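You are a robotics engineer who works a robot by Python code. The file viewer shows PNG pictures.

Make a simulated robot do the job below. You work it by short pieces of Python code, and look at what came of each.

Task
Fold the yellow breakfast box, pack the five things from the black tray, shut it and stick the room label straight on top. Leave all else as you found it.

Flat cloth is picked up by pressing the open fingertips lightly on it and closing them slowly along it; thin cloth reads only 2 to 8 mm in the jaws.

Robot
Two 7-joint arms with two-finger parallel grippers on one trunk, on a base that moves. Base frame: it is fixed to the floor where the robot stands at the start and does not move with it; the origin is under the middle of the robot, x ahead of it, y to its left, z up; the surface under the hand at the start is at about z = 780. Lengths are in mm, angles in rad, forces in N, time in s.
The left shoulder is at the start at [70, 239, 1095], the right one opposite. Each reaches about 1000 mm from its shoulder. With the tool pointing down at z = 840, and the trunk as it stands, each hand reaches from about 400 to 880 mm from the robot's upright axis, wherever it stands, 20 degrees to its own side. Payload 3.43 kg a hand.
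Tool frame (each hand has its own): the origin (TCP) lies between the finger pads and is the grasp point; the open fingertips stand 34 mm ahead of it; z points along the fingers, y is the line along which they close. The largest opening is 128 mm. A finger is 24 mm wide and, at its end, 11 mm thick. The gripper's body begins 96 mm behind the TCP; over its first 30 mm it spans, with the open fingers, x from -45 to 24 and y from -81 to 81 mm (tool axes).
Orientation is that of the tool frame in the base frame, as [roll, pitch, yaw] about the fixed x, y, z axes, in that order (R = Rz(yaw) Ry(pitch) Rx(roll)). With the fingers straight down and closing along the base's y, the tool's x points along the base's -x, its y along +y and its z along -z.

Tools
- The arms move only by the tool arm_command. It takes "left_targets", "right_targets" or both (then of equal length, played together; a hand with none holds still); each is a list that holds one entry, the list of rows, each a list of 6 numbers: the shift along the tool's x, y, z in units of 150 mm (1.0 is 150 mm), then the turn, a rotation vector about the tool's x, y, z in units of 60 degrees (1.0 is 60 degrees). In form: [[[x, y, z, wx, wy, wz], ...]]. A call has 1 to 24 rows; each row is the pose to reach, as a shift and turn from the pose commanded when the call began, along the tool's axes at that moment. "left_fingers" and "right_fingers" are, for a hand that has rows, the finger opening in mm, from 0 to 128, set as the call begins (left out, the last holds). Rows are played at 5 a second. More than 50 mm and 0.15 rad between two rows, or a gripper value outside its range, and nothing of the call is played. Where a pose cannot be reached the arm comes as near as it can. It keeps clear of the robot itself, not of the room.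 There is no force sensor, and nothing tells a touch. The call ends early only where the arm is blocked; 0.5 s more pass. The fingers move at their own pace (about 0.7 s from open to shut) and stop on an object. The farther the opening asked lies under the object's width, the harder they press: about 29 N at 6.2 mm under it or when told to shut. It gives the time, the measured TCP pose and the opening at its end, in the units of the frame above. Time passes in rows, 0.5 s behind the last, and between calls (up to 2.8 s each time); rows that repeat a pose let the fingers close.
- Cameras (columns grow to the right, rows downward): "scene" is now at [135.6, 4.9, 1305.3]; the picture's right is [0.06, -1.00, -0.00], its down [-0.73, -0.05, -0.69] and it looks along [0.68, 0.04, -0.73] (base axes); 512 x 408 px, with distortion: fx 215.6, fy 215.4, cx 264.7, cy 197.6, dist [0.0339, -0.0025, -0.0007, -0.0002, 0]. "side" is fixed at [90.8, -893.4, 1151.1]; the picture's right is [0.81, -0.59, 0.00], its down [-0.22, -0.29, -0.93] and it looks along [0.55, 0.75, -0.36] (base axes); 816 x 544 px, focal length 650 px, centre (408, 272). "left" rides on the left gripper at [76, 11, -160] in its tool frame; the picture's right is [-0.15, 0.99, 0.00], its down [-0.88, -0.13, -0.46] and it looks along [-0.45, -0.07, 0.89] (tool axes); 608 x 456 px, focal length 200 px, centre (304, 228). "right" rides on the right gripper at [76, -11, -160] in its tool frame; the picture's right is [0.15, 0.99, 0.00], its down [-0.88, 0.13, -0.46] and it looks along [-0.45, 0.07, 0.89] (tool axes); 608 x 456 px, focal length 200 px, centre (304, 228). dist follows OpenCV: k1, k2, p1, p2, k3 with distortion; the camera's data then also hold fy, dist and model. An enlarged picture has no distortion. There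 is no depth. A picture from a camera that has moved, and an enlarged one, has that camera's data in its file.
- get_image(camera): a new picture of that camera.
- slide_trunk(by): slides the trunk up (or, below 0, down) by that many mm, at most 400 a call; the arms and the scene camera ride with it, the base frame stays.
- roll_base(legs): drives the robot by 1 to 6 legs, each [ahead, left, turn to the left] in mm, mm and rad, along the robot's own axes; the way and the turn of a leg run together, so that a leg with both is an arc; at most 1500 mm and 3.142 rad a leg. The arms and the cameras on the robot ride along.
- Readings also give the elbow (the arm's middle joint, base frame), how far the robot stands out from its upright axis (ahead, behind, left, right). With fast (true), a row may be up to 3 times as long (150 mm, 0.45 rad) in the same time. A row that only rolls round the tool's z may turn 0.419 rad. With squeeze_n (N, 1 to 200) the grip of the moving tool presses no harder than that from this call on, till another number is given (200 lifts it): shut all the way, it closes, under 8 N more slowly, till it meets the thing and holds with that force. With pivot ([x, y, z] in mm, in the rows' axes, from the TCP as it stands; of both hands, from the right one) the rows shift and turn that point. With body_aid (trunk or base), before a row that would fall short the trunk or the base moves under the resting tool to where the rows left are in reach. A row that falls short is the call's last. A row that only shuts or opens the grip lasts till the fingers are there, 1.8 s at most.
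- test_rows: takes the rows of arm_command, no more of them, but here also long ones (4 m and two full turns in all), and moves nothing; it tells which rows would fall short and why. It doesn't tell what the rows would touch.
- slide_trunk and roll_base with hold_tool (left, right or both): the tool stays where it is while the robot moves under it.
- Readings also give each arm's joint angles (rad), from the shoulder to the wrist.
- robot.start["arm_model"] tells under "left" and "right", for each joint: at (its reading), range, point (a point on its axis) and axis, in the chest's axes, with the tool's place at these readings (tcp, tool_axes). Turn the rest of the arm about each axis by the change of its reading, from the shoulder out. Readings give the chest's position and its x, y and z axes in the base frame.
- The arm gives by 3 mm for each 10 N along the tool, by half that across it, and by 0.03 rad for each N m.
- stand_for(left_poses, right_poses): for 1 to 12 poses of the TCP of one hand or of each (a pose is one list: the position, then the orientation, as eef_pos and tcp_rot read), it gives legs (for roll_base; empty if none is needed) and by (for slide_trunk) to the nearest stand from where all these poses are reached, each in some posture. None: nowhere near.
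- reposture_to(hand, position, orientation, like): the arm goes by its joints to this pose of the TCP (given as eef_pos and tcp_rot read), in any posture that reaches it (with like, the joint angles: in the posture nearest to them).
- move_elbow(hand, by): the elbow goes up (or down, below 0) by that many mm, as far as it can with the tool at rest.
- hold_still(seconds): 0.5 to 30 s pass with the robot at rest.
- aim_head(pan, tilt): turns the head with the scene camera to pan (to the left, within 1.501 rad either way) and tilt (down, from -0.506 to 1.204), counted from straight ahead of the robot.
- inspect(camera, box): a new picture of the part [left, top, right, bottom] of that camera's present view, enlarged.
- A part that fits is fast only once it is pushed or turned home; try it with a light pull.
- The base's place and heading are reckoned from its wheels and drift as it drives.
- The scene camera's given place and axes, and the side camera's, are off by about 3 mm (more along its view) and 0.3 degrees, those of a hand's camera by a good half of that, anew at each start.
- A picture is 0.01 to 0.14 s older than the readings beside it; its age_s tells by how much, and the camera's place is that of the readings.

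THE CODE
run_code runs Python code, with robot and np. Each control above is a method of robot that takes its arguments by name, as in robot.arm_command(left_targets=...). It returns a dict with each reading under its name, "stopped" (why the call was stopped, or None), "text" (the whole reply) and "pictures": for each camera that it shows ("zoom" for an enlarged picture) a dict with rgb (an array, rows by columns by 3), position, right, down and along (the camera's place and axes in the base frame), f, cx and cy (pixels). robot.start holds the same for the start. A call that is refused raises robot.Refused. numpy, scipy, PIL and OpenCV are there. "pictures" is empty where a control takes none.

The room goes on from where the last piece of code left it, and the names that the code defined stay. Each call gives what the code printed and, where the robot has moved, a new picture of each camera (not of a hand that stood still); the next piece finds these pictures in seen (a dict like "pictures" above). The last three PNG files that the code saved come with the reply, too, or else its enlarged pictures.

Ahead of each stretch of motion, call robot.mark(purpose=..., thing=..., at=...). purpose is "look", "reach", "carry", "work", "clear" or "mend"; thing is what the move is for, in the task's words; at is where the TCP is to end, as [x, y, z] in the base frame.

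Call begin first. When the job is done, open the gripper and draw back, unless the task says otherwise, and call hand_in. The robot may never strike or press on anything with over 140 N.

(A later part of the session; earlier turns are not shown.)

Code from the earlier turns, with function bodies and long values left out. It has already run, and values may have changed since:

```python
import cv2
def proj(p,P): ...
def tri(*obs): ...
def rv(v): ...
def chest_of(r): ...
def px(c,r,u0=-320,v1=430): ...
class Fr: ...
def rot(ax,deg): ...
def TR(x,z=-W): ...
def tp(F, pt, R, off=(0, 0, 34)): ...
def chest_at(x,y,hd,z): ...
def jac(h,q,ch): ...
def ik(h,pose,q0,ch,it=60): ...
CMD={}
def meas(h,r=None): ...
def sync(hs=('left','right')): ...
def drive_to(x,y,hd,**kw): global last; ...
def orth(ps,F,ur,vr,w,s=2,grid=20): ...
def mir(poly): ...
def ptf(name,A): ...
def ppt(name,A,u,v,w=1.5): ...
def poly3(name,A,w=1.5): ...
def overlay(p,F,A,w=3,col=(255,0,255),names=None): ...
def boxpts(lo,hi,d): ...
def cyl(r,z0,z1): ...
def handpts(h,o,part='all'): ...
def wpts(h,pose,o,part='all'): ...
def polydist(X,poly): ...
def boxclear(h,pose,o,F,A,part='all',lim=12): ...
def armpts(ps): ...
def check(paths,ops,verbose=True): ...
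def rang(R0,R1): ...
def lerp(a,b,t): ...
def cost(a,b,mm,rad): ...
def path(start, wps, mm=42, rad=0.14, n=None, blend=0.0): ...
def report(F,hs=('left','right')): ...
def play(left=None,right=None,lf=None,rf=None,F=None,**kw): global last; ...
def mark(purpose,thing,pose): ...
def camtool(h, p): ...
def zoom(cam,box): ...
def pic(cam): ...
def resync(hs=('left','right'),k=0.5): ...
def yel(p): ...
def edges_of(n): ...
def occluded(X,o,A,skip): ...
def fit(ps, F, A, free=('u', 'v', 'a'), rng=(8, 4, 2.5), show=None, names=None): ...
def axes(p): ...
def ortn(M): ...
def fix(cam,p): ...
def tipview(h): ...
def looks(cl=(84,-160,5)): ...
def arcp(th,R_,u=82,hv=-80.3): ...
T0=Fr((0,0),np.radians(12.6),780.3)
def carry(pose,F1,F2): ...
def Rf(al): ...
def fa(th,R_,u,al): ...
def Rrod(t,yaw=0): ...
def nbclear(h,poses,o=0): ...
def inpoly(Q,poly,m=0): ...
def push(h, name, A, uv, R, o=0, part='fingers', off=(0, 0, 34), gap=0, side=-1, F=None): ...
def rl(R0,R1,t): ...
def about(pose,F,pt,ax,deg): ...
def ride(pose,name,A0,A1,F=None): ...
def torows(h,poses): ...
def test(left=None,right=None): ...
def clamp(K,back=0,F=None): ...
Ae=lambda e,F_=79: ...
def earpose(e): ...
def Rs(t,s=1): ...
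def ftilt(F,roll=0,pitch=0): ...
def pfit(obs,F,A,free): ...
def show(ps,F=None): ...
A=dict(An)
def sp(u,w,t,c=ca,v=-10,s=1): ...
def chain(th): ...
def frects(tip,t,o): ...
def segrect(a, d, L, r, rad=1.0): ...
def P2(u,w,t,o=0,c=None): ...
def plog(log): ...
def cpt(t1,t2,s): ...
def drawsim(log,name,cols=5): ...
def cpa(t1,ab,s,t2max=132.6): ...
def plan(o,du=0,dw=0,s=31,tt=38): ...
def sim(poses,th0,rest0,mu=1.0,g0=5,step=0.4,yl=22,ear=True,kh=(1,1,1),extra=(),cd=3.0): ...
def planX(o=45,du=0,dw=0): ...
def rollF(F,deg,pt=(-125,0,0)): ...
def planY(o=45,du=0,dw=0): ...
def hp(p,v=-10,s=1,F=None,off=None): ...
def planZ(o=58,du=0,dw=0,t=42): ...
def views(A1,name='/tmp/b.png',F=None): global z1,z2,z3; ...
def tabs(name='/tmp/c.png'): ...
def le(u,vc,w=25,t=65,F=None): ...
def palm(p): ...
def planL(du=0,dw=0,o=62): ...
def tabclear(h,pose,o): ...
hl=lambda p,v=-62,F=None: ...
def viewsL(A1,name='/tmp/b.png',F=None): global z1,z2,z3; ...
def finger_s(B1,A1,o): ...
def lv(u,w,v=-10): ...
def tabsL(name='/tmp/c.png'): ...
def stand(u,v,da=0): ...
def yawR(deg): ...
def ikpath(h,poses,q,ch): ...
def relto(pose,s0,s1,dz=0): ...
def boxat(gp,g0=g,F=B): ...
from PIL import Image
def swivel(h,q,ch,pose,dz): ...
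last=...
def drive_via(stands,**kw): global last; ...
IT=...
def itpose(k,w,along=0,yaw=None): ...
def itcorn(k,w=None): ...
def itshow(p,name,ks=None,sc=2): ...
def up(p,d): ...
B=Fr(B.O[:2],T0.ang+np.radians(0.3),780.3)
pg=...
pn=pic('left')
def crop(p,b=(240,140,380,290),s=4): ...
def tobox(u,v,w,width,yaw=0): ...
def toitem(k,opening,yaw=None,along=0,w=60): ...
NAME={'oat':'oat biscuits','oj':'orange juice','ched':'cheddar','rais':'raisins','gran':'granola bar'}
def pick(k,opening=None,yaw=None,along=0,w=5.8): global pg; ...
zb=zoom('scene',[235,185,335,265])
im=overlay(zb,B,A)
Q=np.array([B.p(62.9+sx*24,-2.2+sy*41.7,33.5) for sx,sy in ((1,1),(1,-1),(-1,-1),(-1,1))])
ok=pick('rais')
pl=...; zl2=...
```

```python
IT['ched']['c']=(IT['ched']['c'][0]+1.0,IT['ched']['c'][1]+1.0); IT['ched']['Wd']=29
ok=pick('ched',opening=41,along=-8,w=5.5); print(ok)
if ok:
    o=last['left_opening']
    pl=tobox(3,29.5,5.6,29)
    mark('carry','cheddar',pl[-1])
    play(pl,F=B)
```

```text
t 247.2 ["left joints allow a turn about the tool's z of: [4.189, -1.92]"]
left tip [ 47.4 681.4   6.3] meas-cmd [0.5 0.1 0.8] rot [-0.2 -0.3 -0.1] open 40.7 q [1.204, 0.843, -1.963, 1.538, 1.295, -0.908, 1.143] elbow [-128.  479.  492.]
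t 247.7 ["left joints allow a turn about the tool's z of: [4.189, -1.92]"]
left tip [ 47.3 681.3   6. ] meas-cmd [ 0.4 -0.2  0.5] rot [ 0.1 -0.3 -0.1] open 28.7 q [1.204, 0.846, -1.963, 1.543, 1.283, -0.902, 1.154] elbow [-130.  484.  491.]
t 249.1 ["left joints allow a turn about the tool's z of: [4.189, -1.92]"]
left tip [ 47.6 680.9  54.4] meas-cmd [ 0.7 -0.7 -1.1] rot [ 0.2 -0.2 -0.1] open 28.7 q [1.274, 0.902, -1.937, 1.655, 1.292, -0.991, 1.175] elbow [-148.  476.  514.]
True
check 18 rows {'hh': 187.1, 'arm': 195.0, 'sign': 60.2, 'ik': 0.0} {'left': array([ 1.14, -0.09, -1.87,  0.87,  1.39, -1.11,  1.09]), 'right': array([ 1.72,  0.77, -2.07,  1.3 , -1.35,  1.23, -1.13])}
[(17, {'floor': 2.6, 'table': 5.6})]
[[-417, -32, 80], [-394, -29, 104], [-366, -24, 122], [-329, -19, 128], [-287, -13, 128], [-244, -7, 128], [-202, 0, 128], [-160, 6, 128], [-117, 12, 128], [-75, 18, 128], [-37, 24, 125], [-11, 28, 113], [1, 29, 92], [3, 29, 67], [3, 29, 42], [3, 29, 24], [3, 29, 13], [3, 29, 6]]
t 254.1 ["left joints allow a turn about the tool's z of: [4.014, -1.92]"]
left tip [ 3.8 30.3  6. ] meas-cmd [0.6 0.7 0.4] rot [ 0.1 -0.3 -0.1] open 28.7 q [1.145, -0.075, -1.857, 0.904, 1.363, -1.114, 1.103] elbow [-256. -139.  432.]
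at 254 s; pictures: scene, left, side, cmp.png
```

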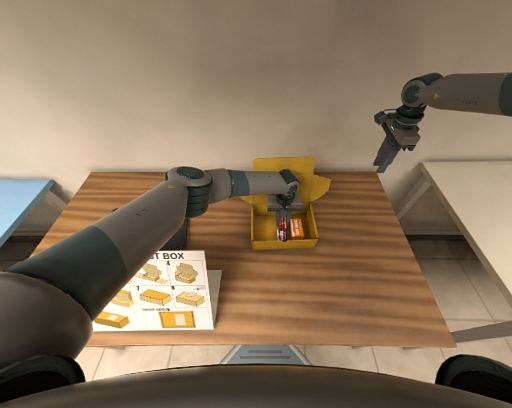

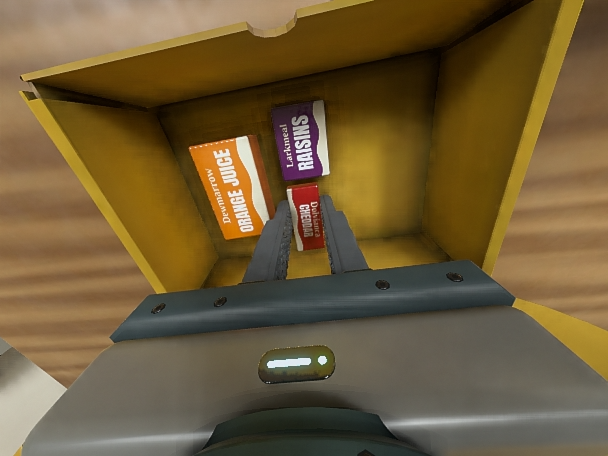

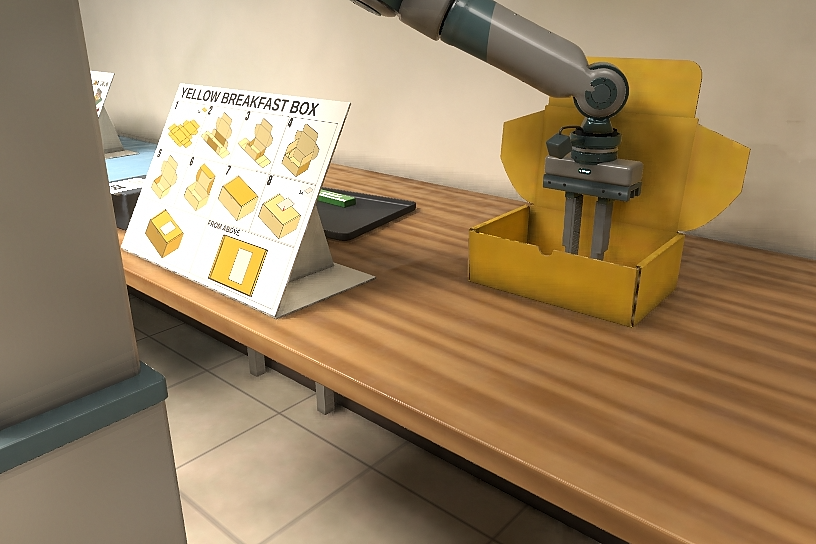

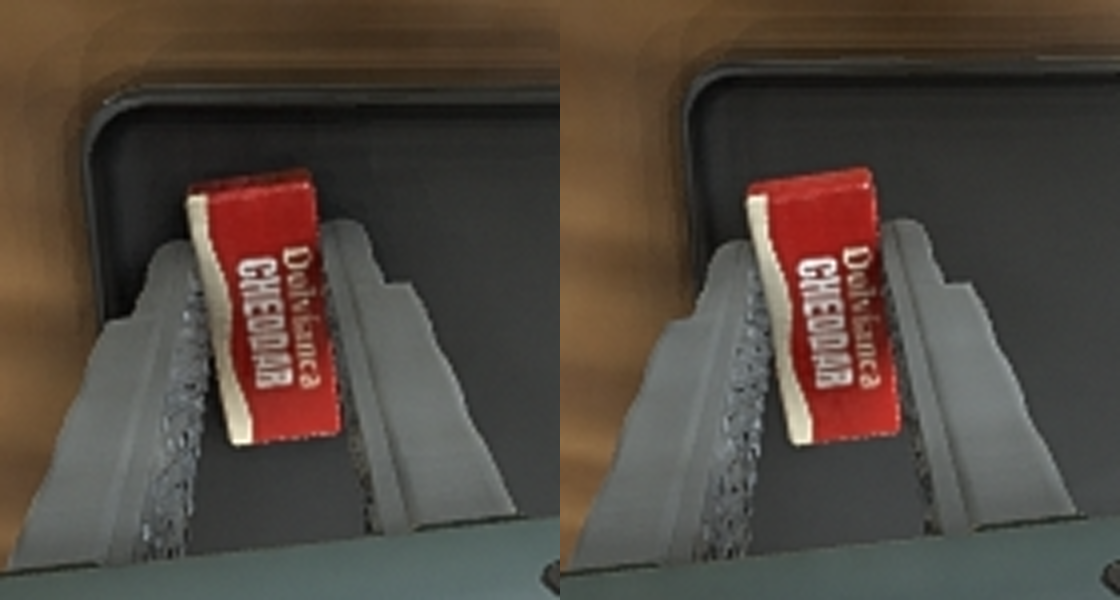

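```python
pin=pic('left')
pl=toitem('oat',38)
mark('reach','oat biscuits',itpose('oat',6))
bc=[boxclear('left',p,38,B,A,lim=10) for p in pl[1:]]; print([b for b in bc if b])
play(pl,lf=38,F=T0)
zl2=zoom('left',[210,125,430,290]); itshow(zl2,'it',['gran','oat'])
```

```text
check 20 rows {'hh': 192.9, 'arm': 200.7, 'sign': 85.1, 'ik': 0.0} {'left': array([ 1.2 ,  1.07, -1.83,  1.29,  1.56, -0.96,  1.19]), 'right': array([ 1.72,  0.77, -2.07,  1.3 , -1.35,  1.22, -1.11])}
[(0, {'floor': 2.6, 'table': 5.6})]
[[3, 29, 6], [3, 29, 25], [3, 29, 51], [-1, 29, 82], [-22, 27, 107], [-60, 24, 119], [-104, 21, 122], [-148, 17, 122], [-192, 13, 122], [-236, 9, 122], [-281, 6, 122], [-325, 2, 122], [-369, -2, 122], [-413, -6, 122], [-458, -9, 122], [-500, -13, 120], [-538, -16, 111], [-571, -19, 95], [-604, -22, 77], [-636, -24, 60]]
[]
t 259.7 ["left joints allow a turn about the tool's z of: [4.189, -1.745]"]
left tip [-152.   690.4   61. ] meas-cmd [-2.  -0.7  1. ] rot [ 0.1 -0.1 -0. ] open 37.9 q [1.227, 1.086, -1.855, 1.318, 1.555, -0.953, 1.21] elbow [-193.  411.  527.]
at 260 s; pictures: scene, left, side, it.png
```

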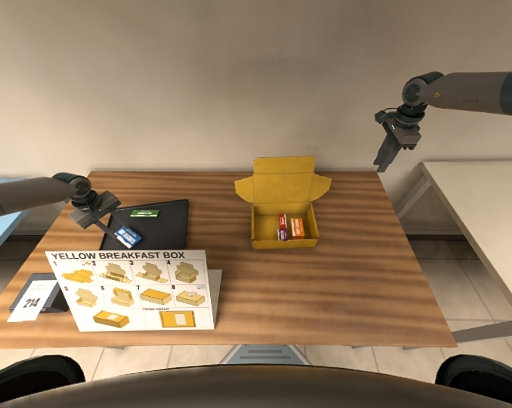

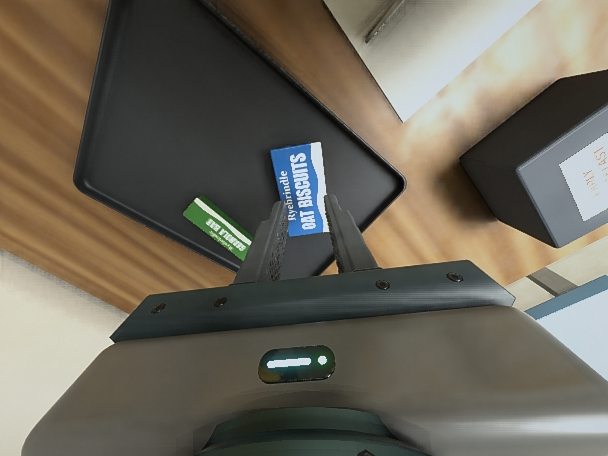

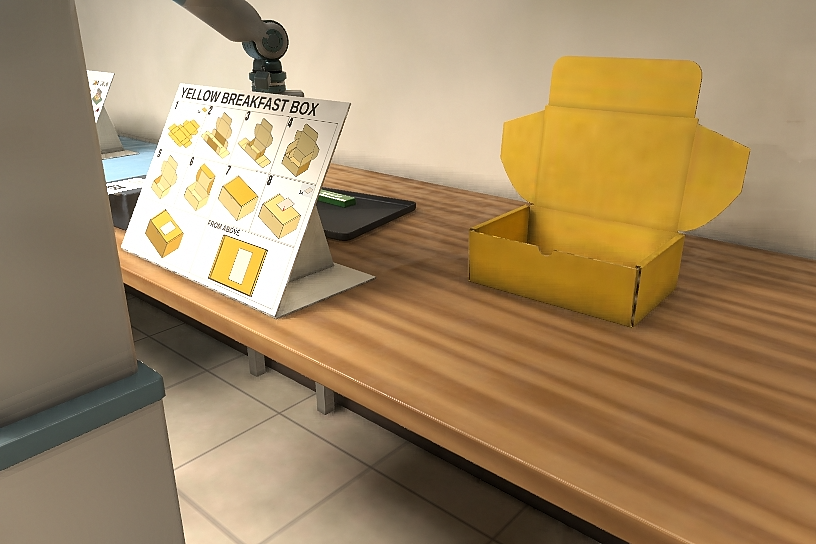

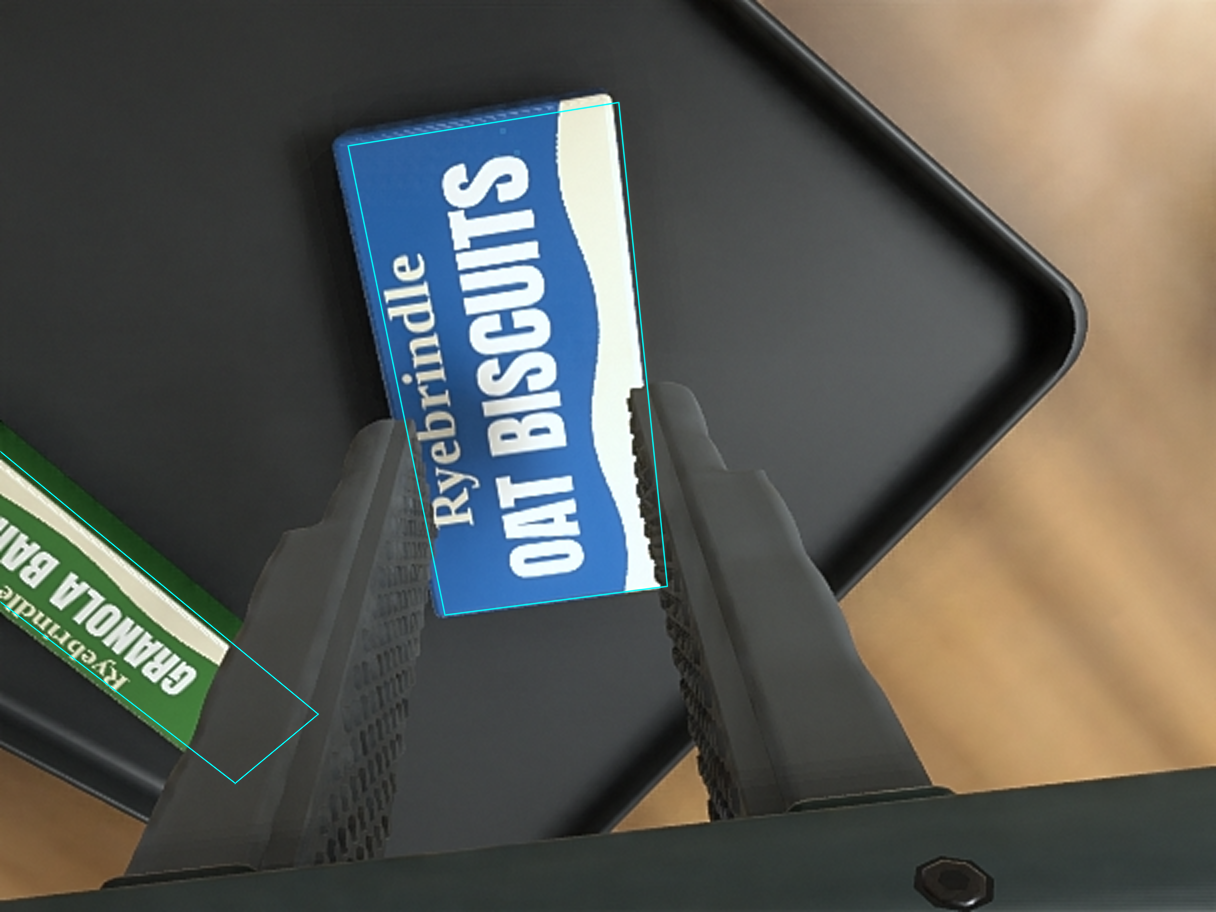

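```python
pdisp=pic('left'); zdisp=zoom('left',[440,60,608,260])
Rw=CMD['left'][1]; d=T0.R.T@(-Rw[:,1]*1.5); IT['oat']['c']=(IT['oat']['c'][0]+d[0],IT['oat']['c'][1]+d[1]); IT['oat']['Wd']=56
def pick(k,opening=None,yaw=None,along=0,w=5.8):
    global pg
    pl=path(CMD['left'],[(itpose(k,22,along,yaw),13),(itpose(k,w,along,yaw),9)],blend=0.5)
    mark('reach',NAME[k],pl[-1])
    if not play(pl,lf=opening,F=T0): return False
    play([CMD['left']],lf=0,F=T0); pg=pic('left'); o=last['left_opening']
    l0=CMD['left']; mark('carry',NAME[k],tp(B,(0,0,6),yawR(0)))
    play(path(l0,[(up(l0,10),8),(up(l0,50),22)],blend=0.5),F=T0)
    Image.fromarray(np.hstack([crop(pg),crop(pic('left'))])).save('/tmp/cmp.png')
    return abs(last['left_opening']-IT[k]['Wd'])<4 and abs(last['left_opening']-o)<1
ok=pick('oat',opening=76,w=5.6); print(ok)
Image.fromarray(zdisp['rgb']).save('/tmp/zdisp.png')
```

```text
t 261.2 ["left joints allow a turn about the tool's z of: [4.014, -1.745]"]
left tip [-149.5  690.8    3.9] meas-cmd [-0.4 -1.5 -1.7] rot [ 0.  -0.2 -0. ] open 75.8 q [1.126, 0.998, -1.862, 1.176, 1.597, -0.859, 1.152] elbow [-175.  430.  496.]
t 262.2 ["left joints allow a turn about the tool's z of: [4.014, -1.745]"]
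left tip [-149.5  690.9    3.8] meas-cmd [-0.4 -1.4 -1.8] rot [ 0.  -0.2 -0. ] open 53.9 q [1.124, 0.997, -1.861, 1.176, 1.597, -0.859, 1.154] elbow [-175.  430.  496.]
t 263.6 ["left joints allow a turn about the tool's z of: [4.189, -1.745]"]
left tip [-148.6  692.1   54.8] meas-cmd [ 0.5 -0.2 -0.8] rot [ 0.  -0.2 -0. ] open 53.9 q [1.206, 1.07, -1.843, 1.302, 1.553, -0.949, 1.21] elbow [-193.  415.  525.]
True
at 264 s; pictures: scene, left, side, cmp.png, zdisp.png
```

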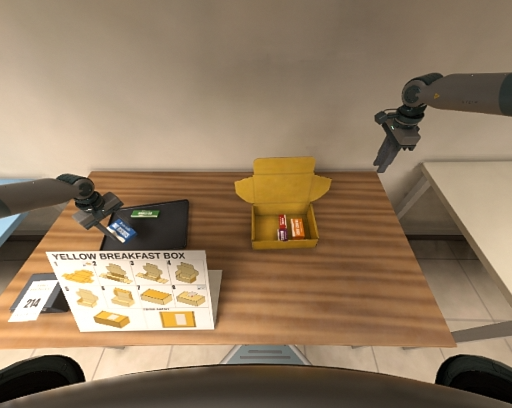

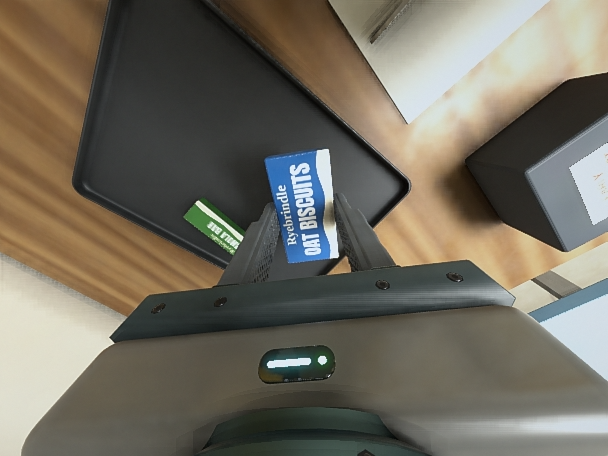

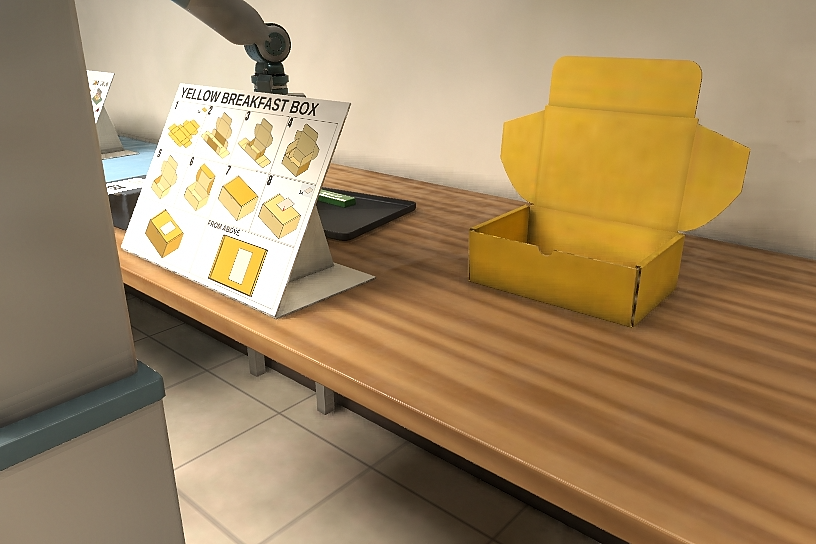

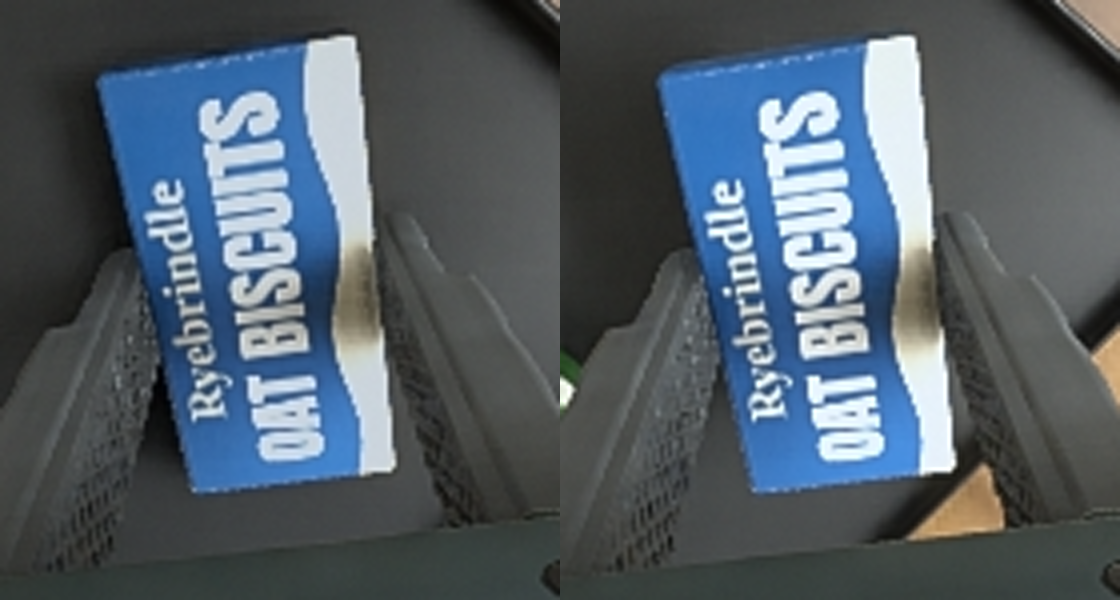

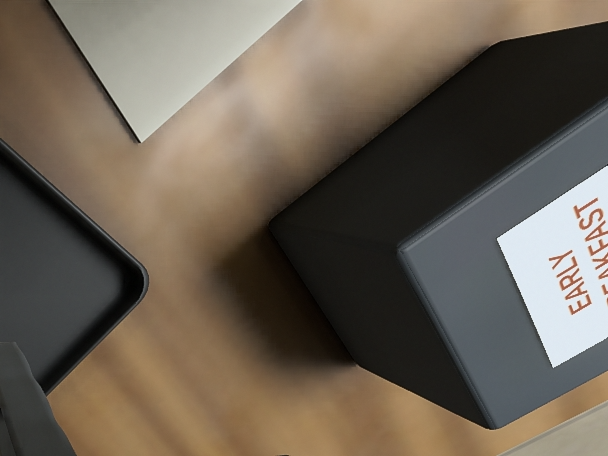

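```python
def tobox(u,v,w,width,yaw=0,H=140):
    l0=CMD['left']; tgt=tp(B,(u,v,w),yawR(yaw)); hi=tp(B,(u,v,H),yawR(yaw))
    a=(np.r_[l0[0][:2],hi[0][2]],l0[1])
    m1=lerp(a,hi,0.15); m1=(m1[0],lerp(l0,hi,0.2)[1]); m2=(lerp(a,hi,0.8)[0],hi[1]); m3=lerp(a,hi,0.96); m3=(m3[0],hi[1])
    pl=path(l0,[(m1,35),m2,(m3,35),(up(hi,-18),22),(up(tgt,18),26),(tgt,8)],mm=45,rad=0.145,blend=0.7)
    check({'left':pl},{}); bc=[boxclear('left',p,width,B,A,lim=9) for p in pl]; print([(i,b) for i,b in enumerate(bc) if b])
    print([ (B.inv(p[0])-[0,0,34]).round().astype(int).tolist() for p in pl])
    return pl
pl=tobox(-60,15,5.0,54)
mark('carry','oat biscuits',pl[-1])
play(pl,F=B)
```

```text
check 22 rows {'hh': 242.9, 'arm': 250.2, 'sign': 84.9, 'ik': 0.0} {'left': array([ 1.16,  0.08, -1.88,  1.1 ,  1.33, -1.1 ,  1.16]), 'right': array([ 1.72,  0.77, -2.07,  1.29, -1.35,  1.22, -1.13])}
[(21, {'floor': 2.0, 'table': 5.0})]
[[-610, -22, 80], [-585, -20, 104], [-559, -18, 127], [-525, -16, 139], [-481, -13, 140], [-437, -10, 140], [-392, -7, 140], [-348, -4, 140], [-303, -1, 140], [-259, 2, 140], [-214, 5, 140], [-173, 8, 140], [-136, 10, 140], [-103, 12, 139], [-76, 14, 133], [-63, 15, 117], [-60, 15, 93], [-60, 15, 68], [-60, 15, 42], [-60, 15, 23], [-60, 15, 13], [-60, 15, 5]]
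t 269.0 ["left joints allow a turn about the tool's z of: [4.189, -1.92]"]
left tip [-58.6  14.1   4.2] meas-cmd [ 1.2 -1.  -0.8] rot [ 0.2 -0.3  0.3] open 53.9 q [1.168, 0.096, -1.887, 1.145, 1.312, -1.091, 1.199] elbow [-324. -130.  434.]
at 269 s; pictures: scene, left, side
```

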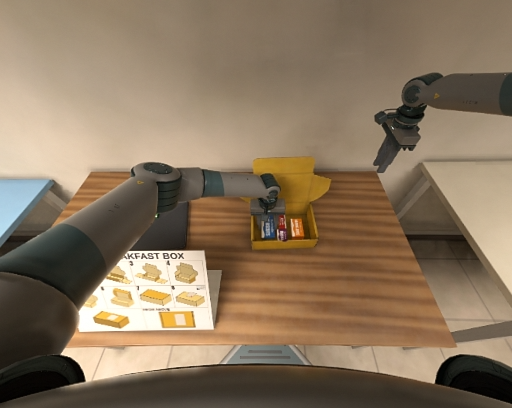

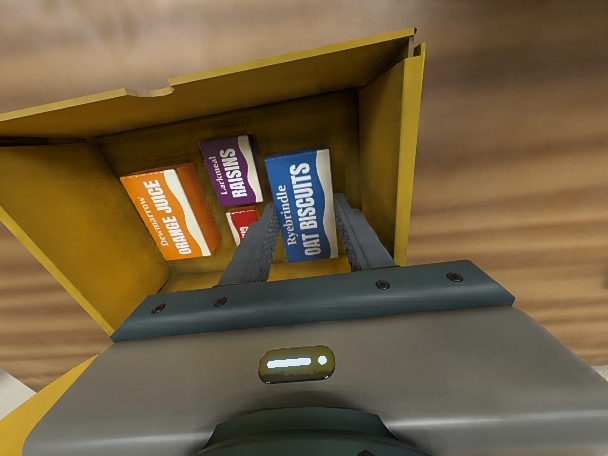

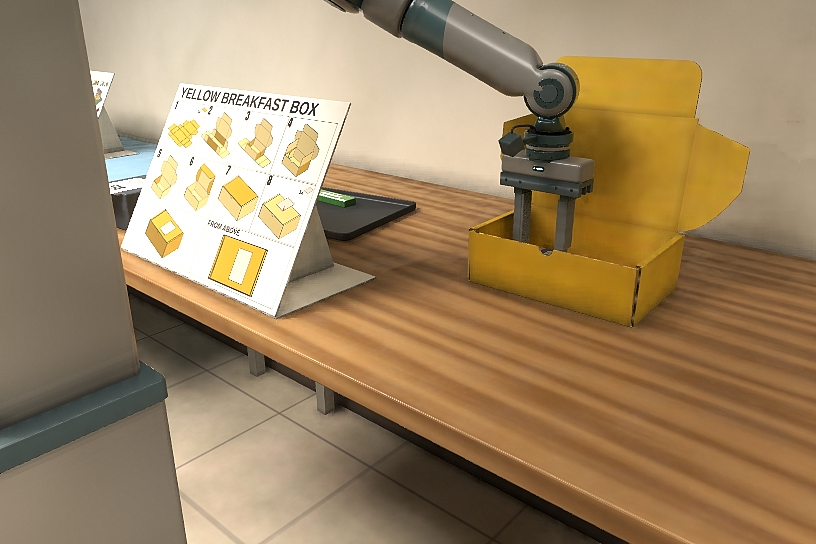

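```python
pin=pic('left')
def toitem(k,opening,yaw=None,along=0,w=60):
    l0=CMD['left']; hov=itpose(k,w,along,yaw); z=B.O[2]+34+135
    a=(np.r_[l0[0][:2],z],l0[1]); b=(np.r_[hov[0][:2],z],hov[1])
    m1=lerp(a,b,0.05); m2=lerp(a,b,0.82); m2=(m2[0],lerp(a,b,0.86)[1])
    pl=[l0]+path(l0,[(up(l0,25),18),(up(a,-18),32),(m1,35),m2,(hov,38)],mm=46,rad=0.145,blend=0.7)
    check({'left':pl},{'left':opening}); bc=[boxclear('left',p,opening,B,A,lim=8) for p in pl]; print([(i,b) for i,b in enumerate(bc) if b])
    print([ (B.inv(p[0])-[0,0,34]).round().astype(int).tolist() for p in pl])
    return pl
for y in (88,-92):
    pl=toitem('gran',60,yaw=y)
Image.fromarray(np.hstack([crop(pn,(345,140,465,250),5),crop(pdisp,(240,130,360,240),5)])).save('/tmp/cmp.png')
```

```text
check 19 rows {'hh': 245.7, 'arm': 253.2, 'sign': 130.3, 'ik': 0.1} {'left': array([ 1.18,  0.76, -1.71,  0.81,  1.65, -1.08,  1.59]), 'right': array([ 1.72,  0.77, -2.07,  1.3 , -1.35,  1.22, -1.12])}
[(0, {'floor': 2.0, 'table': 5.0}), (7, {'tuck': 6.2})]
[[-60, 15, 5], [-60, 15, 24], [-60, 15, 48], [-60, 15, 79], [-64, 16, 108], [-84, 18, 128], [-123, 24, 135], [-167, 30, 135], [-211, 36, 135], [-255, 42, 135], [-299, 48, 135], [-344, 54, 135], [-388, 60, 135], [-432, 66, 135], [-476, 72, 134], [-513, 78, 125], [-544, 82, 105], [-573, 86, 82], [-602, 90, 60]]
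check 19 rows {'hh': 245.6, 'arm': 253.2, 'sign': 130.3, 'ik': 0.0} {'left': array([ 1.22,  0.76, -1.82,  0.81,  1.73, -1.04, -1.56]), 'right': array([ 1.72,  0.77, -2.07,  1.3 , -1.35,  1.22, -1.12])}
[(0, {'floor': 2.0, 'table': 5.0})]
[[-60, 15, 5], [-60, 15, 24], [-60, 15, 48], [-60, 15, 79], [-64, 16, 108], [-84, 18, 128], [-123, 24, 135], [-167, 30, 135], [-211, 36, 135], [-255, 42, 135], [-299, 48, 135], [-344, 54, 135], [-388, 60, 135], [-432, 66, 135], [-476, 72, 134], [-513, 78, 125], [-544, 82, 105], [-573, 86, 82], [-602, 90, 60]]
at 269 s; pictures: cmp.png
```

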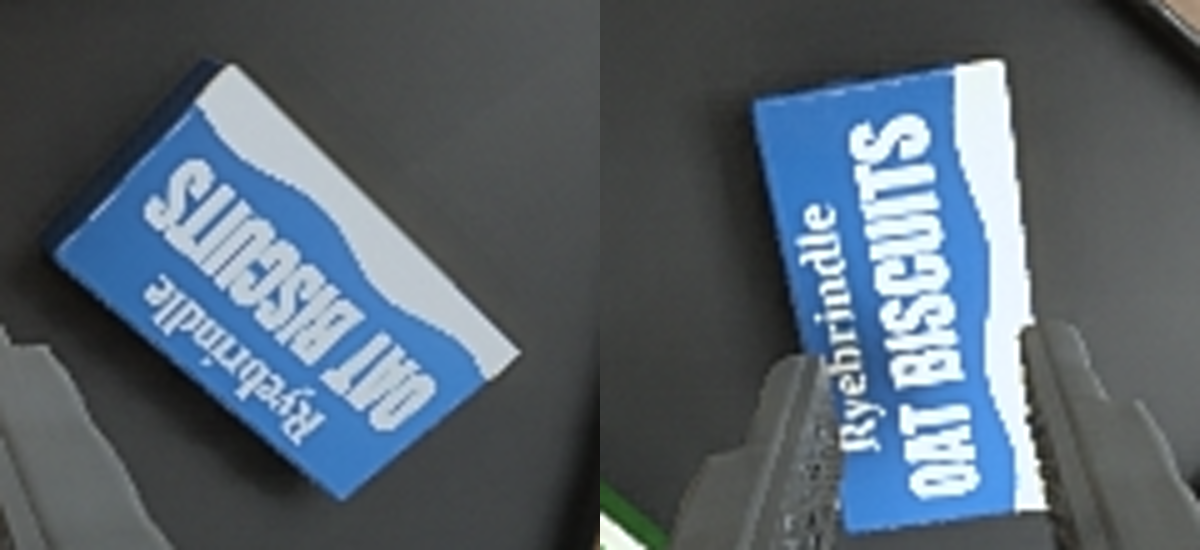

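```python
for a,b in [((232,64),(1003,61)),((57,253),(755,101)),((196,101),(955,64)),((487,381),(1016,511)),((343,500),(846,532))]:
    X=tri((pn,(345+a[0]/5,140+a[1]/5)),(pdisp,(240+(b[0]-600)/5,130+b[1]/5))); print(T0.inv(X[0]).round(1),X[1])
mark('reach','granola bar',itpose('gran',6,0,-92))
play(pl,lf=60,F=T0)
zl2=zoom('left',[210,125,430,290]); itshow(zl2,'it',['gran'])
pdisp2=pic('left')
```

```text
[-119.9  635.6   22.4] [1.0, 1.0]
[-87.8 678.8  25.1] [1.1, 1.1]
[-112.9  643.2   24.8] [1.0, 1.0]
[-202.6  707.2   22.7] [0.9, 0.9]
[-174.3  741.8   26.2] [1.2, 1.2]
t 274.5 ["left joints allow a turn about the tool's z of: [1.396, -4.538]"]
left tip [-114.3  808.2   58.8] meas-cmd [ 2.5  2.6 -1.2] rot [ 0.1 -0.3  0.1] open 60.1 q [1.213, 0.766, -1.789, 0.826, 1.705, -1.047, -1.541] elbow [-104.  508.  495.]
at 275 s; pictures: scene, left, side, it.png
```

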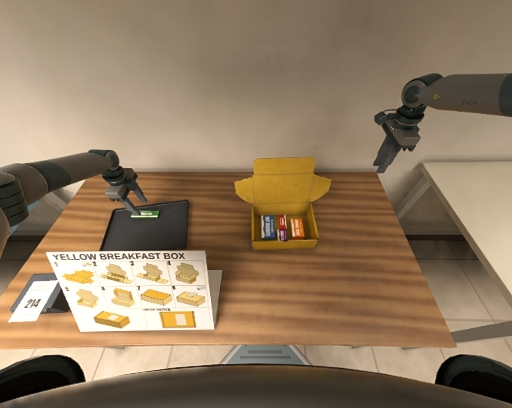

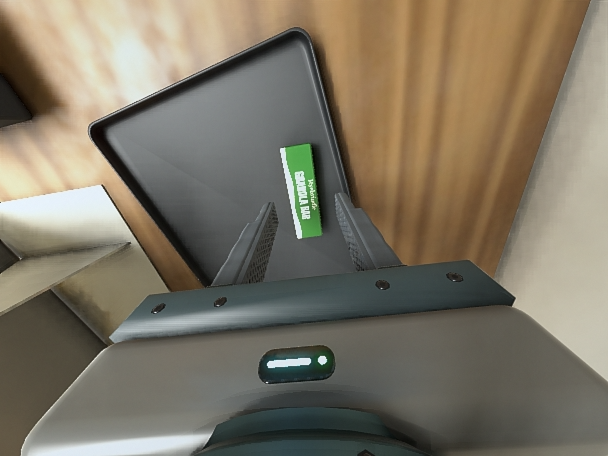

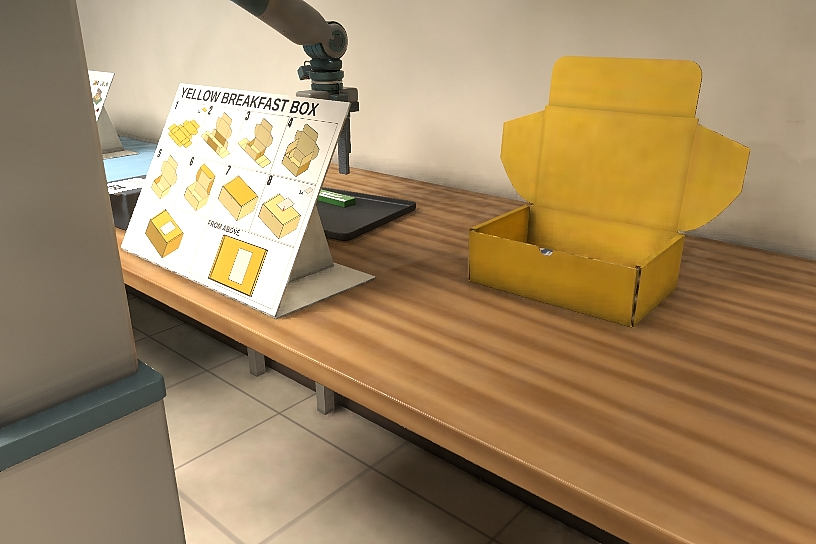

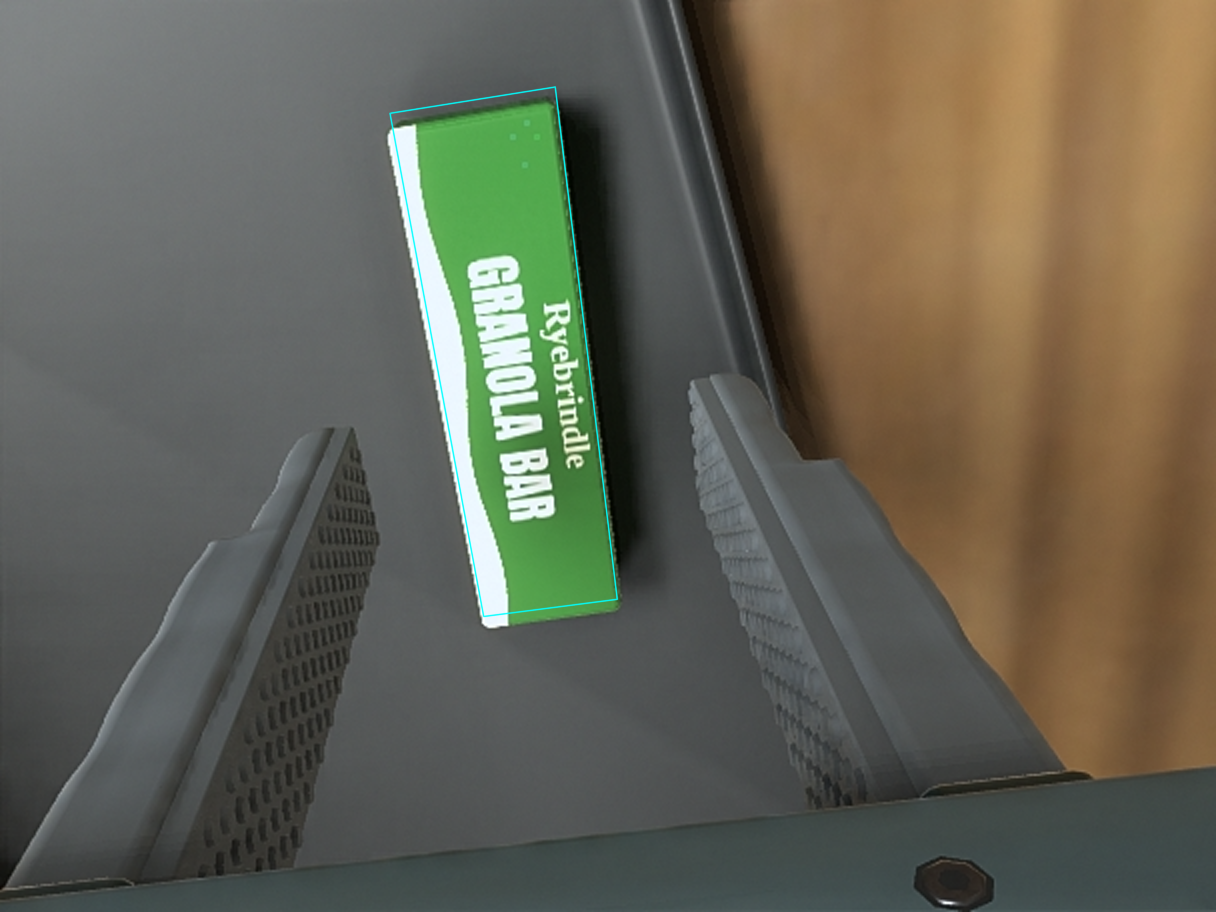

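```python
IT['gran']['c']=(IT['gran']['c'][0]+3,IT['gran']['c'][1]-0.3)
ok=pick('gran',opening=46,yaw=-92,w=5.6); print(ok)
if ok:
    pl=tobox(-58.6,12,27,33)
    mark('carry','granola bar',pl[-1])
    play(pl,F=B)
```

```text
t 276.2 ["left joints allow a turn about the tool's z of: [1.222, -4.712]"]
left tip [-113.4  806.1    4.8] meas-cmd [ 0.4  0.9 -0.8] rot [ 0.1 -0.3  0.1] open 46.1 q [1.133, 0.672, -1.803, 0.642, 1.785, -0.99, -1.646] elbow [-72. 519. 456.]
t 277.0 ["left joints allow a turn about the tool's z of: [1.222, -4.712]"]
left tip [-113.   806.     4.7] meas-cmd [ 0.8  0.8 -0.9] rot [ 0.  -0.3  0.1] open 33.1 q [1.133, 0.672, -1.803, 0.642, 1.785, -0.991, -1.646] elbow [-72. 519. 456.]
t 278.4 ["left joints allow a turn about the tool's z of: [1.396, -4.538]"]
left tip [-114.5  805.4   56.4] meas-cmd [-0.7  0.2  0.8] rot [ 0.  -0.3  0.1] open 33.1 q [1.223, 0.775, -1.813, 0.853, 1.714, -1.038, -1.524] elbow [-105.  503.  495.]
True
check 22 rows {'hh': 241.7, 'arm': 249.2, 'sign': 147.8, 'ik': 0.1} {'left': array([ 1.21,  0.1 , -1.9 ,  1.19,  1.35, -1.11,  1.22]), 'right': array([ 1.72,  0.77, -2.07,  1.3 , -1.35,  1.23, -1.13])}
[]
[[-576, 86, 80], [-553, 83, 104], [-528, 79, 127], [-497, 75, 139], [-460, 70, 140], [-422, 64, 140], [-384, 59, 140], [-346, 53, 140], [-307, 48, 140], [-269, 42, 140], [-231, 37, 140], [-193, 31, 140], [-157, 26, 140], [-123, 21, 140], [-92, 17, 138], [-69, 13, 130], [-60, 12, 111], [-59, 12, 87], [-59, 12, 62], [-59, 12, 45], [-59, 12, 35], [-59, 12, 27]]
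t 283.7 ["left joints allow a turn about the tool's z of: [4.189, -2.443]"]
left tip [-58.6  11.8  29. ] meas-cmd [-0.  -0.4  2. ] rot [ 0.3 -0.  -0. ] open 33.1 q [1.222, 0.108, -1.911, 1.218, 1.339, -1.107, 1.241] elbow [-332. -122.  458.]
at 284 s; pictures: scene, left, side, cmp.png
```

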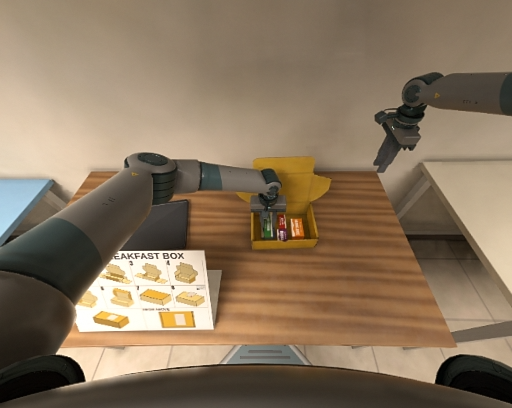

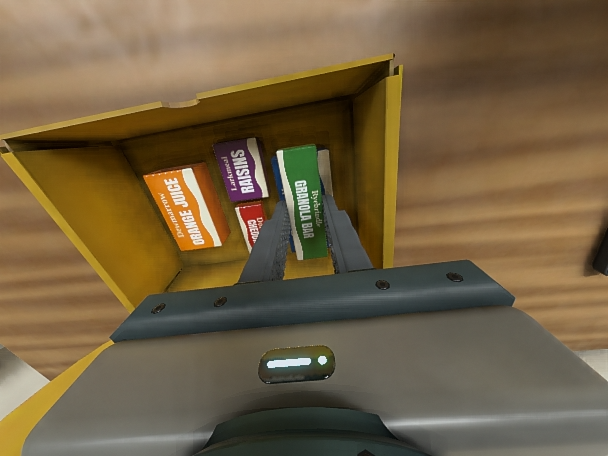

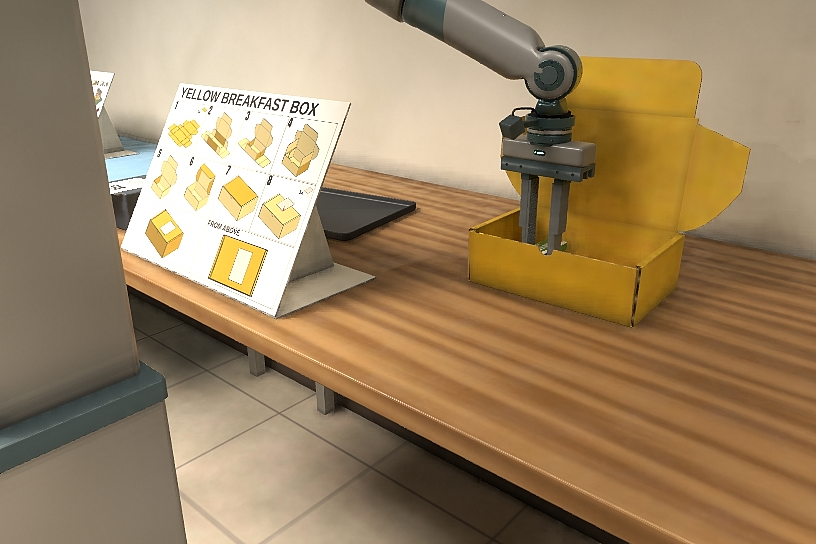

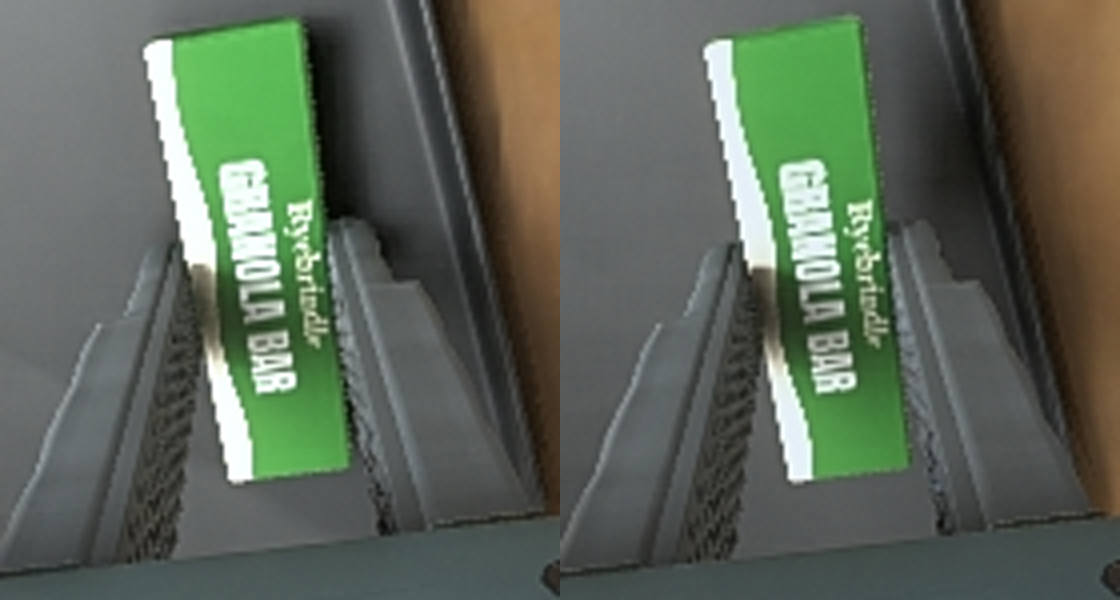

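```python
from scipy.optimize import minimize
HV,HW=85.,82.4
def dirv(a): a=np.radians(a); return np.array([-np.sin(a),np.cos(a)])
def nrm(a): a=np.radians(a); return np.array([np.cos(a),np.sin(a)])   # outer normal
def R2(a): a=np.radians(a); return np.array([[np.cos(a),-np.sin(a)],[np.sin(a),np.cos(a)]])
def lsim(traj,th0,mf=0.5,mt=0.5,mw=0.5,stop=False,mass=0.38,verbose=False):
    # traj: rows (v,w of the mid point between the tips, pitch deg, opening)
    q=np.array([0,-mass*9.81/2/20,0,th0,0.]); pk=[th0,0]; kc=20.; log=[]
    def geo(q):
        Rb=R2(q[2]); O=q[:2]; H=O+Rb@[HV,HW]; a1=q[2]+q[3]; C=H+160*dirv(a1); a2=a1+q[4]
        return O,Rb,H,C,a1,a2
    def cons(q,f):
        O,Rb,H,C,a1,a2=geo(q); out=[]
        for x in (-82,82):
            P=O+Rb@[x,0]; out.append((-P[1],P[0],mt))
        Rh=R2(f[2])
        for x in (-f[3]/2-11,-f[3]/2):
            P=f[:2]+Rh@[x,0]-C; a=P@dirv(a2); out.append((1.5-P@nrm(a2) if -3<a<75 and P@nrm(a2)>-8 else -9,a,mf))
        P=f[:2]+Rh@[f[3]/2,0]-H; out.append((1.5-P@nrm(a1),P@dirv(a1),mf))
        P=O+Rb@[HV,60]; out.append((P[0]-HV-2 if stop else -9,P[1],0.3))
        return np.array(out)
    fp=np.array(traj[0],float); N=np.zeros(6); N[:2]=mass*9.81/2
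    for f in traj:
        f=np.array(f,float); c0=cons(q,fp); q0=q.copy()
        for it in range(3):
            def E(x):
                qq=q0+x*[1,1,.5,.4,.8]; c=cons(qq,f); O,Rb,H,C,a1,a2=geo(qq)
                e=0.5*kc*(np.maximum(c[:,0],0)**2).sum()+(c[:,2]*N*np.sqrt((c[:,1]-c0[:,1])**2+0.03**2)).sum()
                for k_,ang,p_ in ((8.6,qq[3],pk[0]),(8.25,qq[4],pk[1])):
                    e+=np.radians(k_*(0.5*(ang-p_/2)**2-0.25*max(ang-p_,0)**2))
                e+=np.radians(690*mw*np.sqrt((qq[3]-q0[3])**2+0.02**2))
                e+=(mass-0.04)*9.81*(O+Rb@[0,20])[1]+0.3*(H[1]+C[1])/2+0.08*(C+37*dirv(a2))[1]
                return e
            x=minimize(E,(q-q0)/[1,1,.5,.4,.8],method='BFGS',options=dict(maxiter=40,gtol=1e-2)).x; q=q0+x*[1,1,.5,.4,.8]
            c=cons(q,f); N=0.4*N+0.6*kc*np.maximum(c[:,0],0)
        pk=[max(pk[0],q[3]),max(pk[1],q[4])]; fp=f
        tip=np.array([HV,HW])+160*dirv(q[3])+75*dirv(q[3]+q[4])
        log.append(np.r_[q,tip,c[3,1],N[2:]])
    return np.array(log)
def strad(th,ph,a,pitch,o=None):
    H=np.array([HV,HW]); P=H+160*dirv(th)+a*dirv(th+ph)+1.5*nrm(th+ph); ex=R2(pitch)@[1,0]
    if o is None: o=(1.5-(P-H)@nrm(th))/(ex@nrm(th))
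    outer=(ex@nrm(th+ph)>0)
    return np.r_[P+ex*(o/2+(11 if outer else 0)),pitch,o]
def mktraj(th0=48,a0=64,a1=50,ph1=106,th1=68,p0=-8):
    o=strad(th0,ph1,a1,p0)[3]; tr=[]
    for ph in np.arange(-2,ph1+0.1,2):
        t=strad(th0,ph,a0+(a1-a0)*max(ph,0)/ph1,p0,o); tr.append(t)
    tr=np.array(tr)
    # keep the hand's path smooth where the touching edge changes
    j=np.argmax(np.linalg.norm(np.diff(tr[:,:2],axis=0),axis=1)); 
    d=R2(p0)@[11,0]
    for i in range(j+1):
        ph=-2+2*i; n=nrm(th0+ph); t=dirv(th0+ph); tr[i,:2]+=t*11*(i/j)
    tr=list(tr)+[strad(th,ph1,a1,p0+th-th0,o) for th in np.arange(th0+1,th1+0.1,1)]
    return np.array(tr)
tr=mktraj(); print(tr[::6].round(1))
import time; t0=time.time()
np.set_printoptions(linewidth=170,suppress=True)
for kw in (dict(mf=1,mt=.5,mw=.5),dict(mf=.15,mt=.4,mw=.3),dict(mf=.5,mt=.4,mw=.3)):
    L=lsim(tr,48,**kw); print(kw,round(time.time()-t0)); print(L[[20,30,40,47,54,60,66,70,74]].round(1))
```

```text
[[-23.8 227.2  -8.   89.4]
 [-34.2 218.1  -8.   89.4]
 [-42.5 206.5  -8.   89.4]
 [-48.4 193.   -8.   89.4]
 [-47.5 180.7  -8.   89.4]
 [-44.2 169.2  -8.   89.4]
 [-38.7 158.9  -8.   89.4]
 [-31.3 150.2  -8.   89.4]
 [-22.6 143.5  -8.   89.4]
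 [-12.9 139.   -8.   89.4]
 [-18.3 128.4  -2.   89.4]
 [-22.5 117.4   4.   89.4]
 [-25.6 105.9  10.   89.4]]
{'mf': 1, 'mt': 0.5, 'mw': 0.5} 8
[[  -0.3   -0.2    0.1   49.    34.2 -110.3  196.1   56.8    0.1    2.3    0.     0. ]
 [   1.7   -0.2   -0.1   49.1   54.5 -108.8  169.7   55.8    0.     4.     0.     0. ]
 [  14.2   -0.3   -0.2   54.8   54.9 -116.3  149.4   49.6    0.     4.2    4.7    0. ]
 [  27.    -0.3   -0.1   59.3   49.4 -123.7  139.9   45.1    0.     3.5    4.4    0. ]
 [  38.9   -0.3   -0.1   62.1   46.5 -127.5  133.4   41.7    0.     3.2    4.5    0. ]
 [  38.9   -0.2    0.1   67.1   44.8 -132.   116.6   41.8    0.     2.8    0.     0. ]
 [  38.9   -0.2    0.1   72.2   43.3 -135.    99.1   42.     0.     2.4    0.     0. ]
 [  38.8   -0.2    0.1   75.3   43.2 -135.7   87.1   42.3    0.     2.4    0.     0. ]
 [  38.8   -0.2    0.1   78.4   43.6 -135.3   74.9   42.8    0.     2.4    0.     0. ]]
{'mf': 0.15, 'mt': 0.4, 'mw': 0.3} 13
[[  -0.1   -0.1    0.    49.6   32.5 -111.1  196.5   56.2    0.9    1.2    0.     0. ]
 [  -0.1   -0.2    0.    56.4   28.8 -123.1  177.1   40.2    0.     2.5    0.     0. ]
 [  -0.1   -0.2    0.    62.4   24.  -131.6  161.4   21.4    0.     2.8    0.     0. ]
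 [  -0.1   -0.2    0.    65.4   19.6 -135.2  155.4    7.8    0.     3.     0.     0. ]
 [  -0.1   -0.2    0.    66.9   18.9 -137.   150.6   -5.1    3.     0.     0.     0. ]
 [  -0.1   -0.2    0.    72.9   19.  -142.9  126.9   -5.2    3.1    0.     0.     0. ]
 [  -0.    -0.2    0.    78.9   19.1 -146.3  102.7   -5.2    3.2    0.     0.     0. ]
 [  -0.    -0.2    0.    82.9   19.2 -147.1   86.5   -5.1    3.3    0.     0.     0. ]
 [   0.    -0.2    0.    86.9   19.3 -146.8   70.2   -5.1    3.4    0.     0.     0. ]]
{'mf': 0.5, 'mt': 0.4, 'mw': 0.3} 20
[[  -0.2   -0.2    0.    48.9   34.8 -110.1  195.8   57.3    0.1    2.4    0.     0. ]
 [   0.4   -0.2   -0.    49.4   53.9 -109.4  169.3   53.7    0.     4.1    0.     0. ]
 [  15.    -0.2   -0.    55.1   53.8 -117.2  149.7   49.3    0.     4.1    0.8    0. ]
 [  26.    -0.2   -0.    59.1   50.5 -123.   139.3   44.3    0.     4.     0.9    0. ]
 [  37.3   -0.2   -0.    61.8   48.4 -126.4  132.2   40.6    0.     3.9    1.     0. ]
 [  37.5   -0.2    0.    67.1   45.5 -131.7  115.7   40.6    0.     3.3    0.     0. ]
 [  37.6   -0.2    0.    72.4   43.4 -135.    98.3   40.6    0.     2.8    0.     0. ]
 [  37.6   -0.2    0.    75.7   42.6 -136.1   86.3   40.6    0.     2.6    0.     0. ]
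 [  37.6   -0.2    0.1   79.    42.2 -136.2   74.1   40.7    0.     2.5    0.     0. ]]
at 284 s; pictures: none, as the robot has not moved
```

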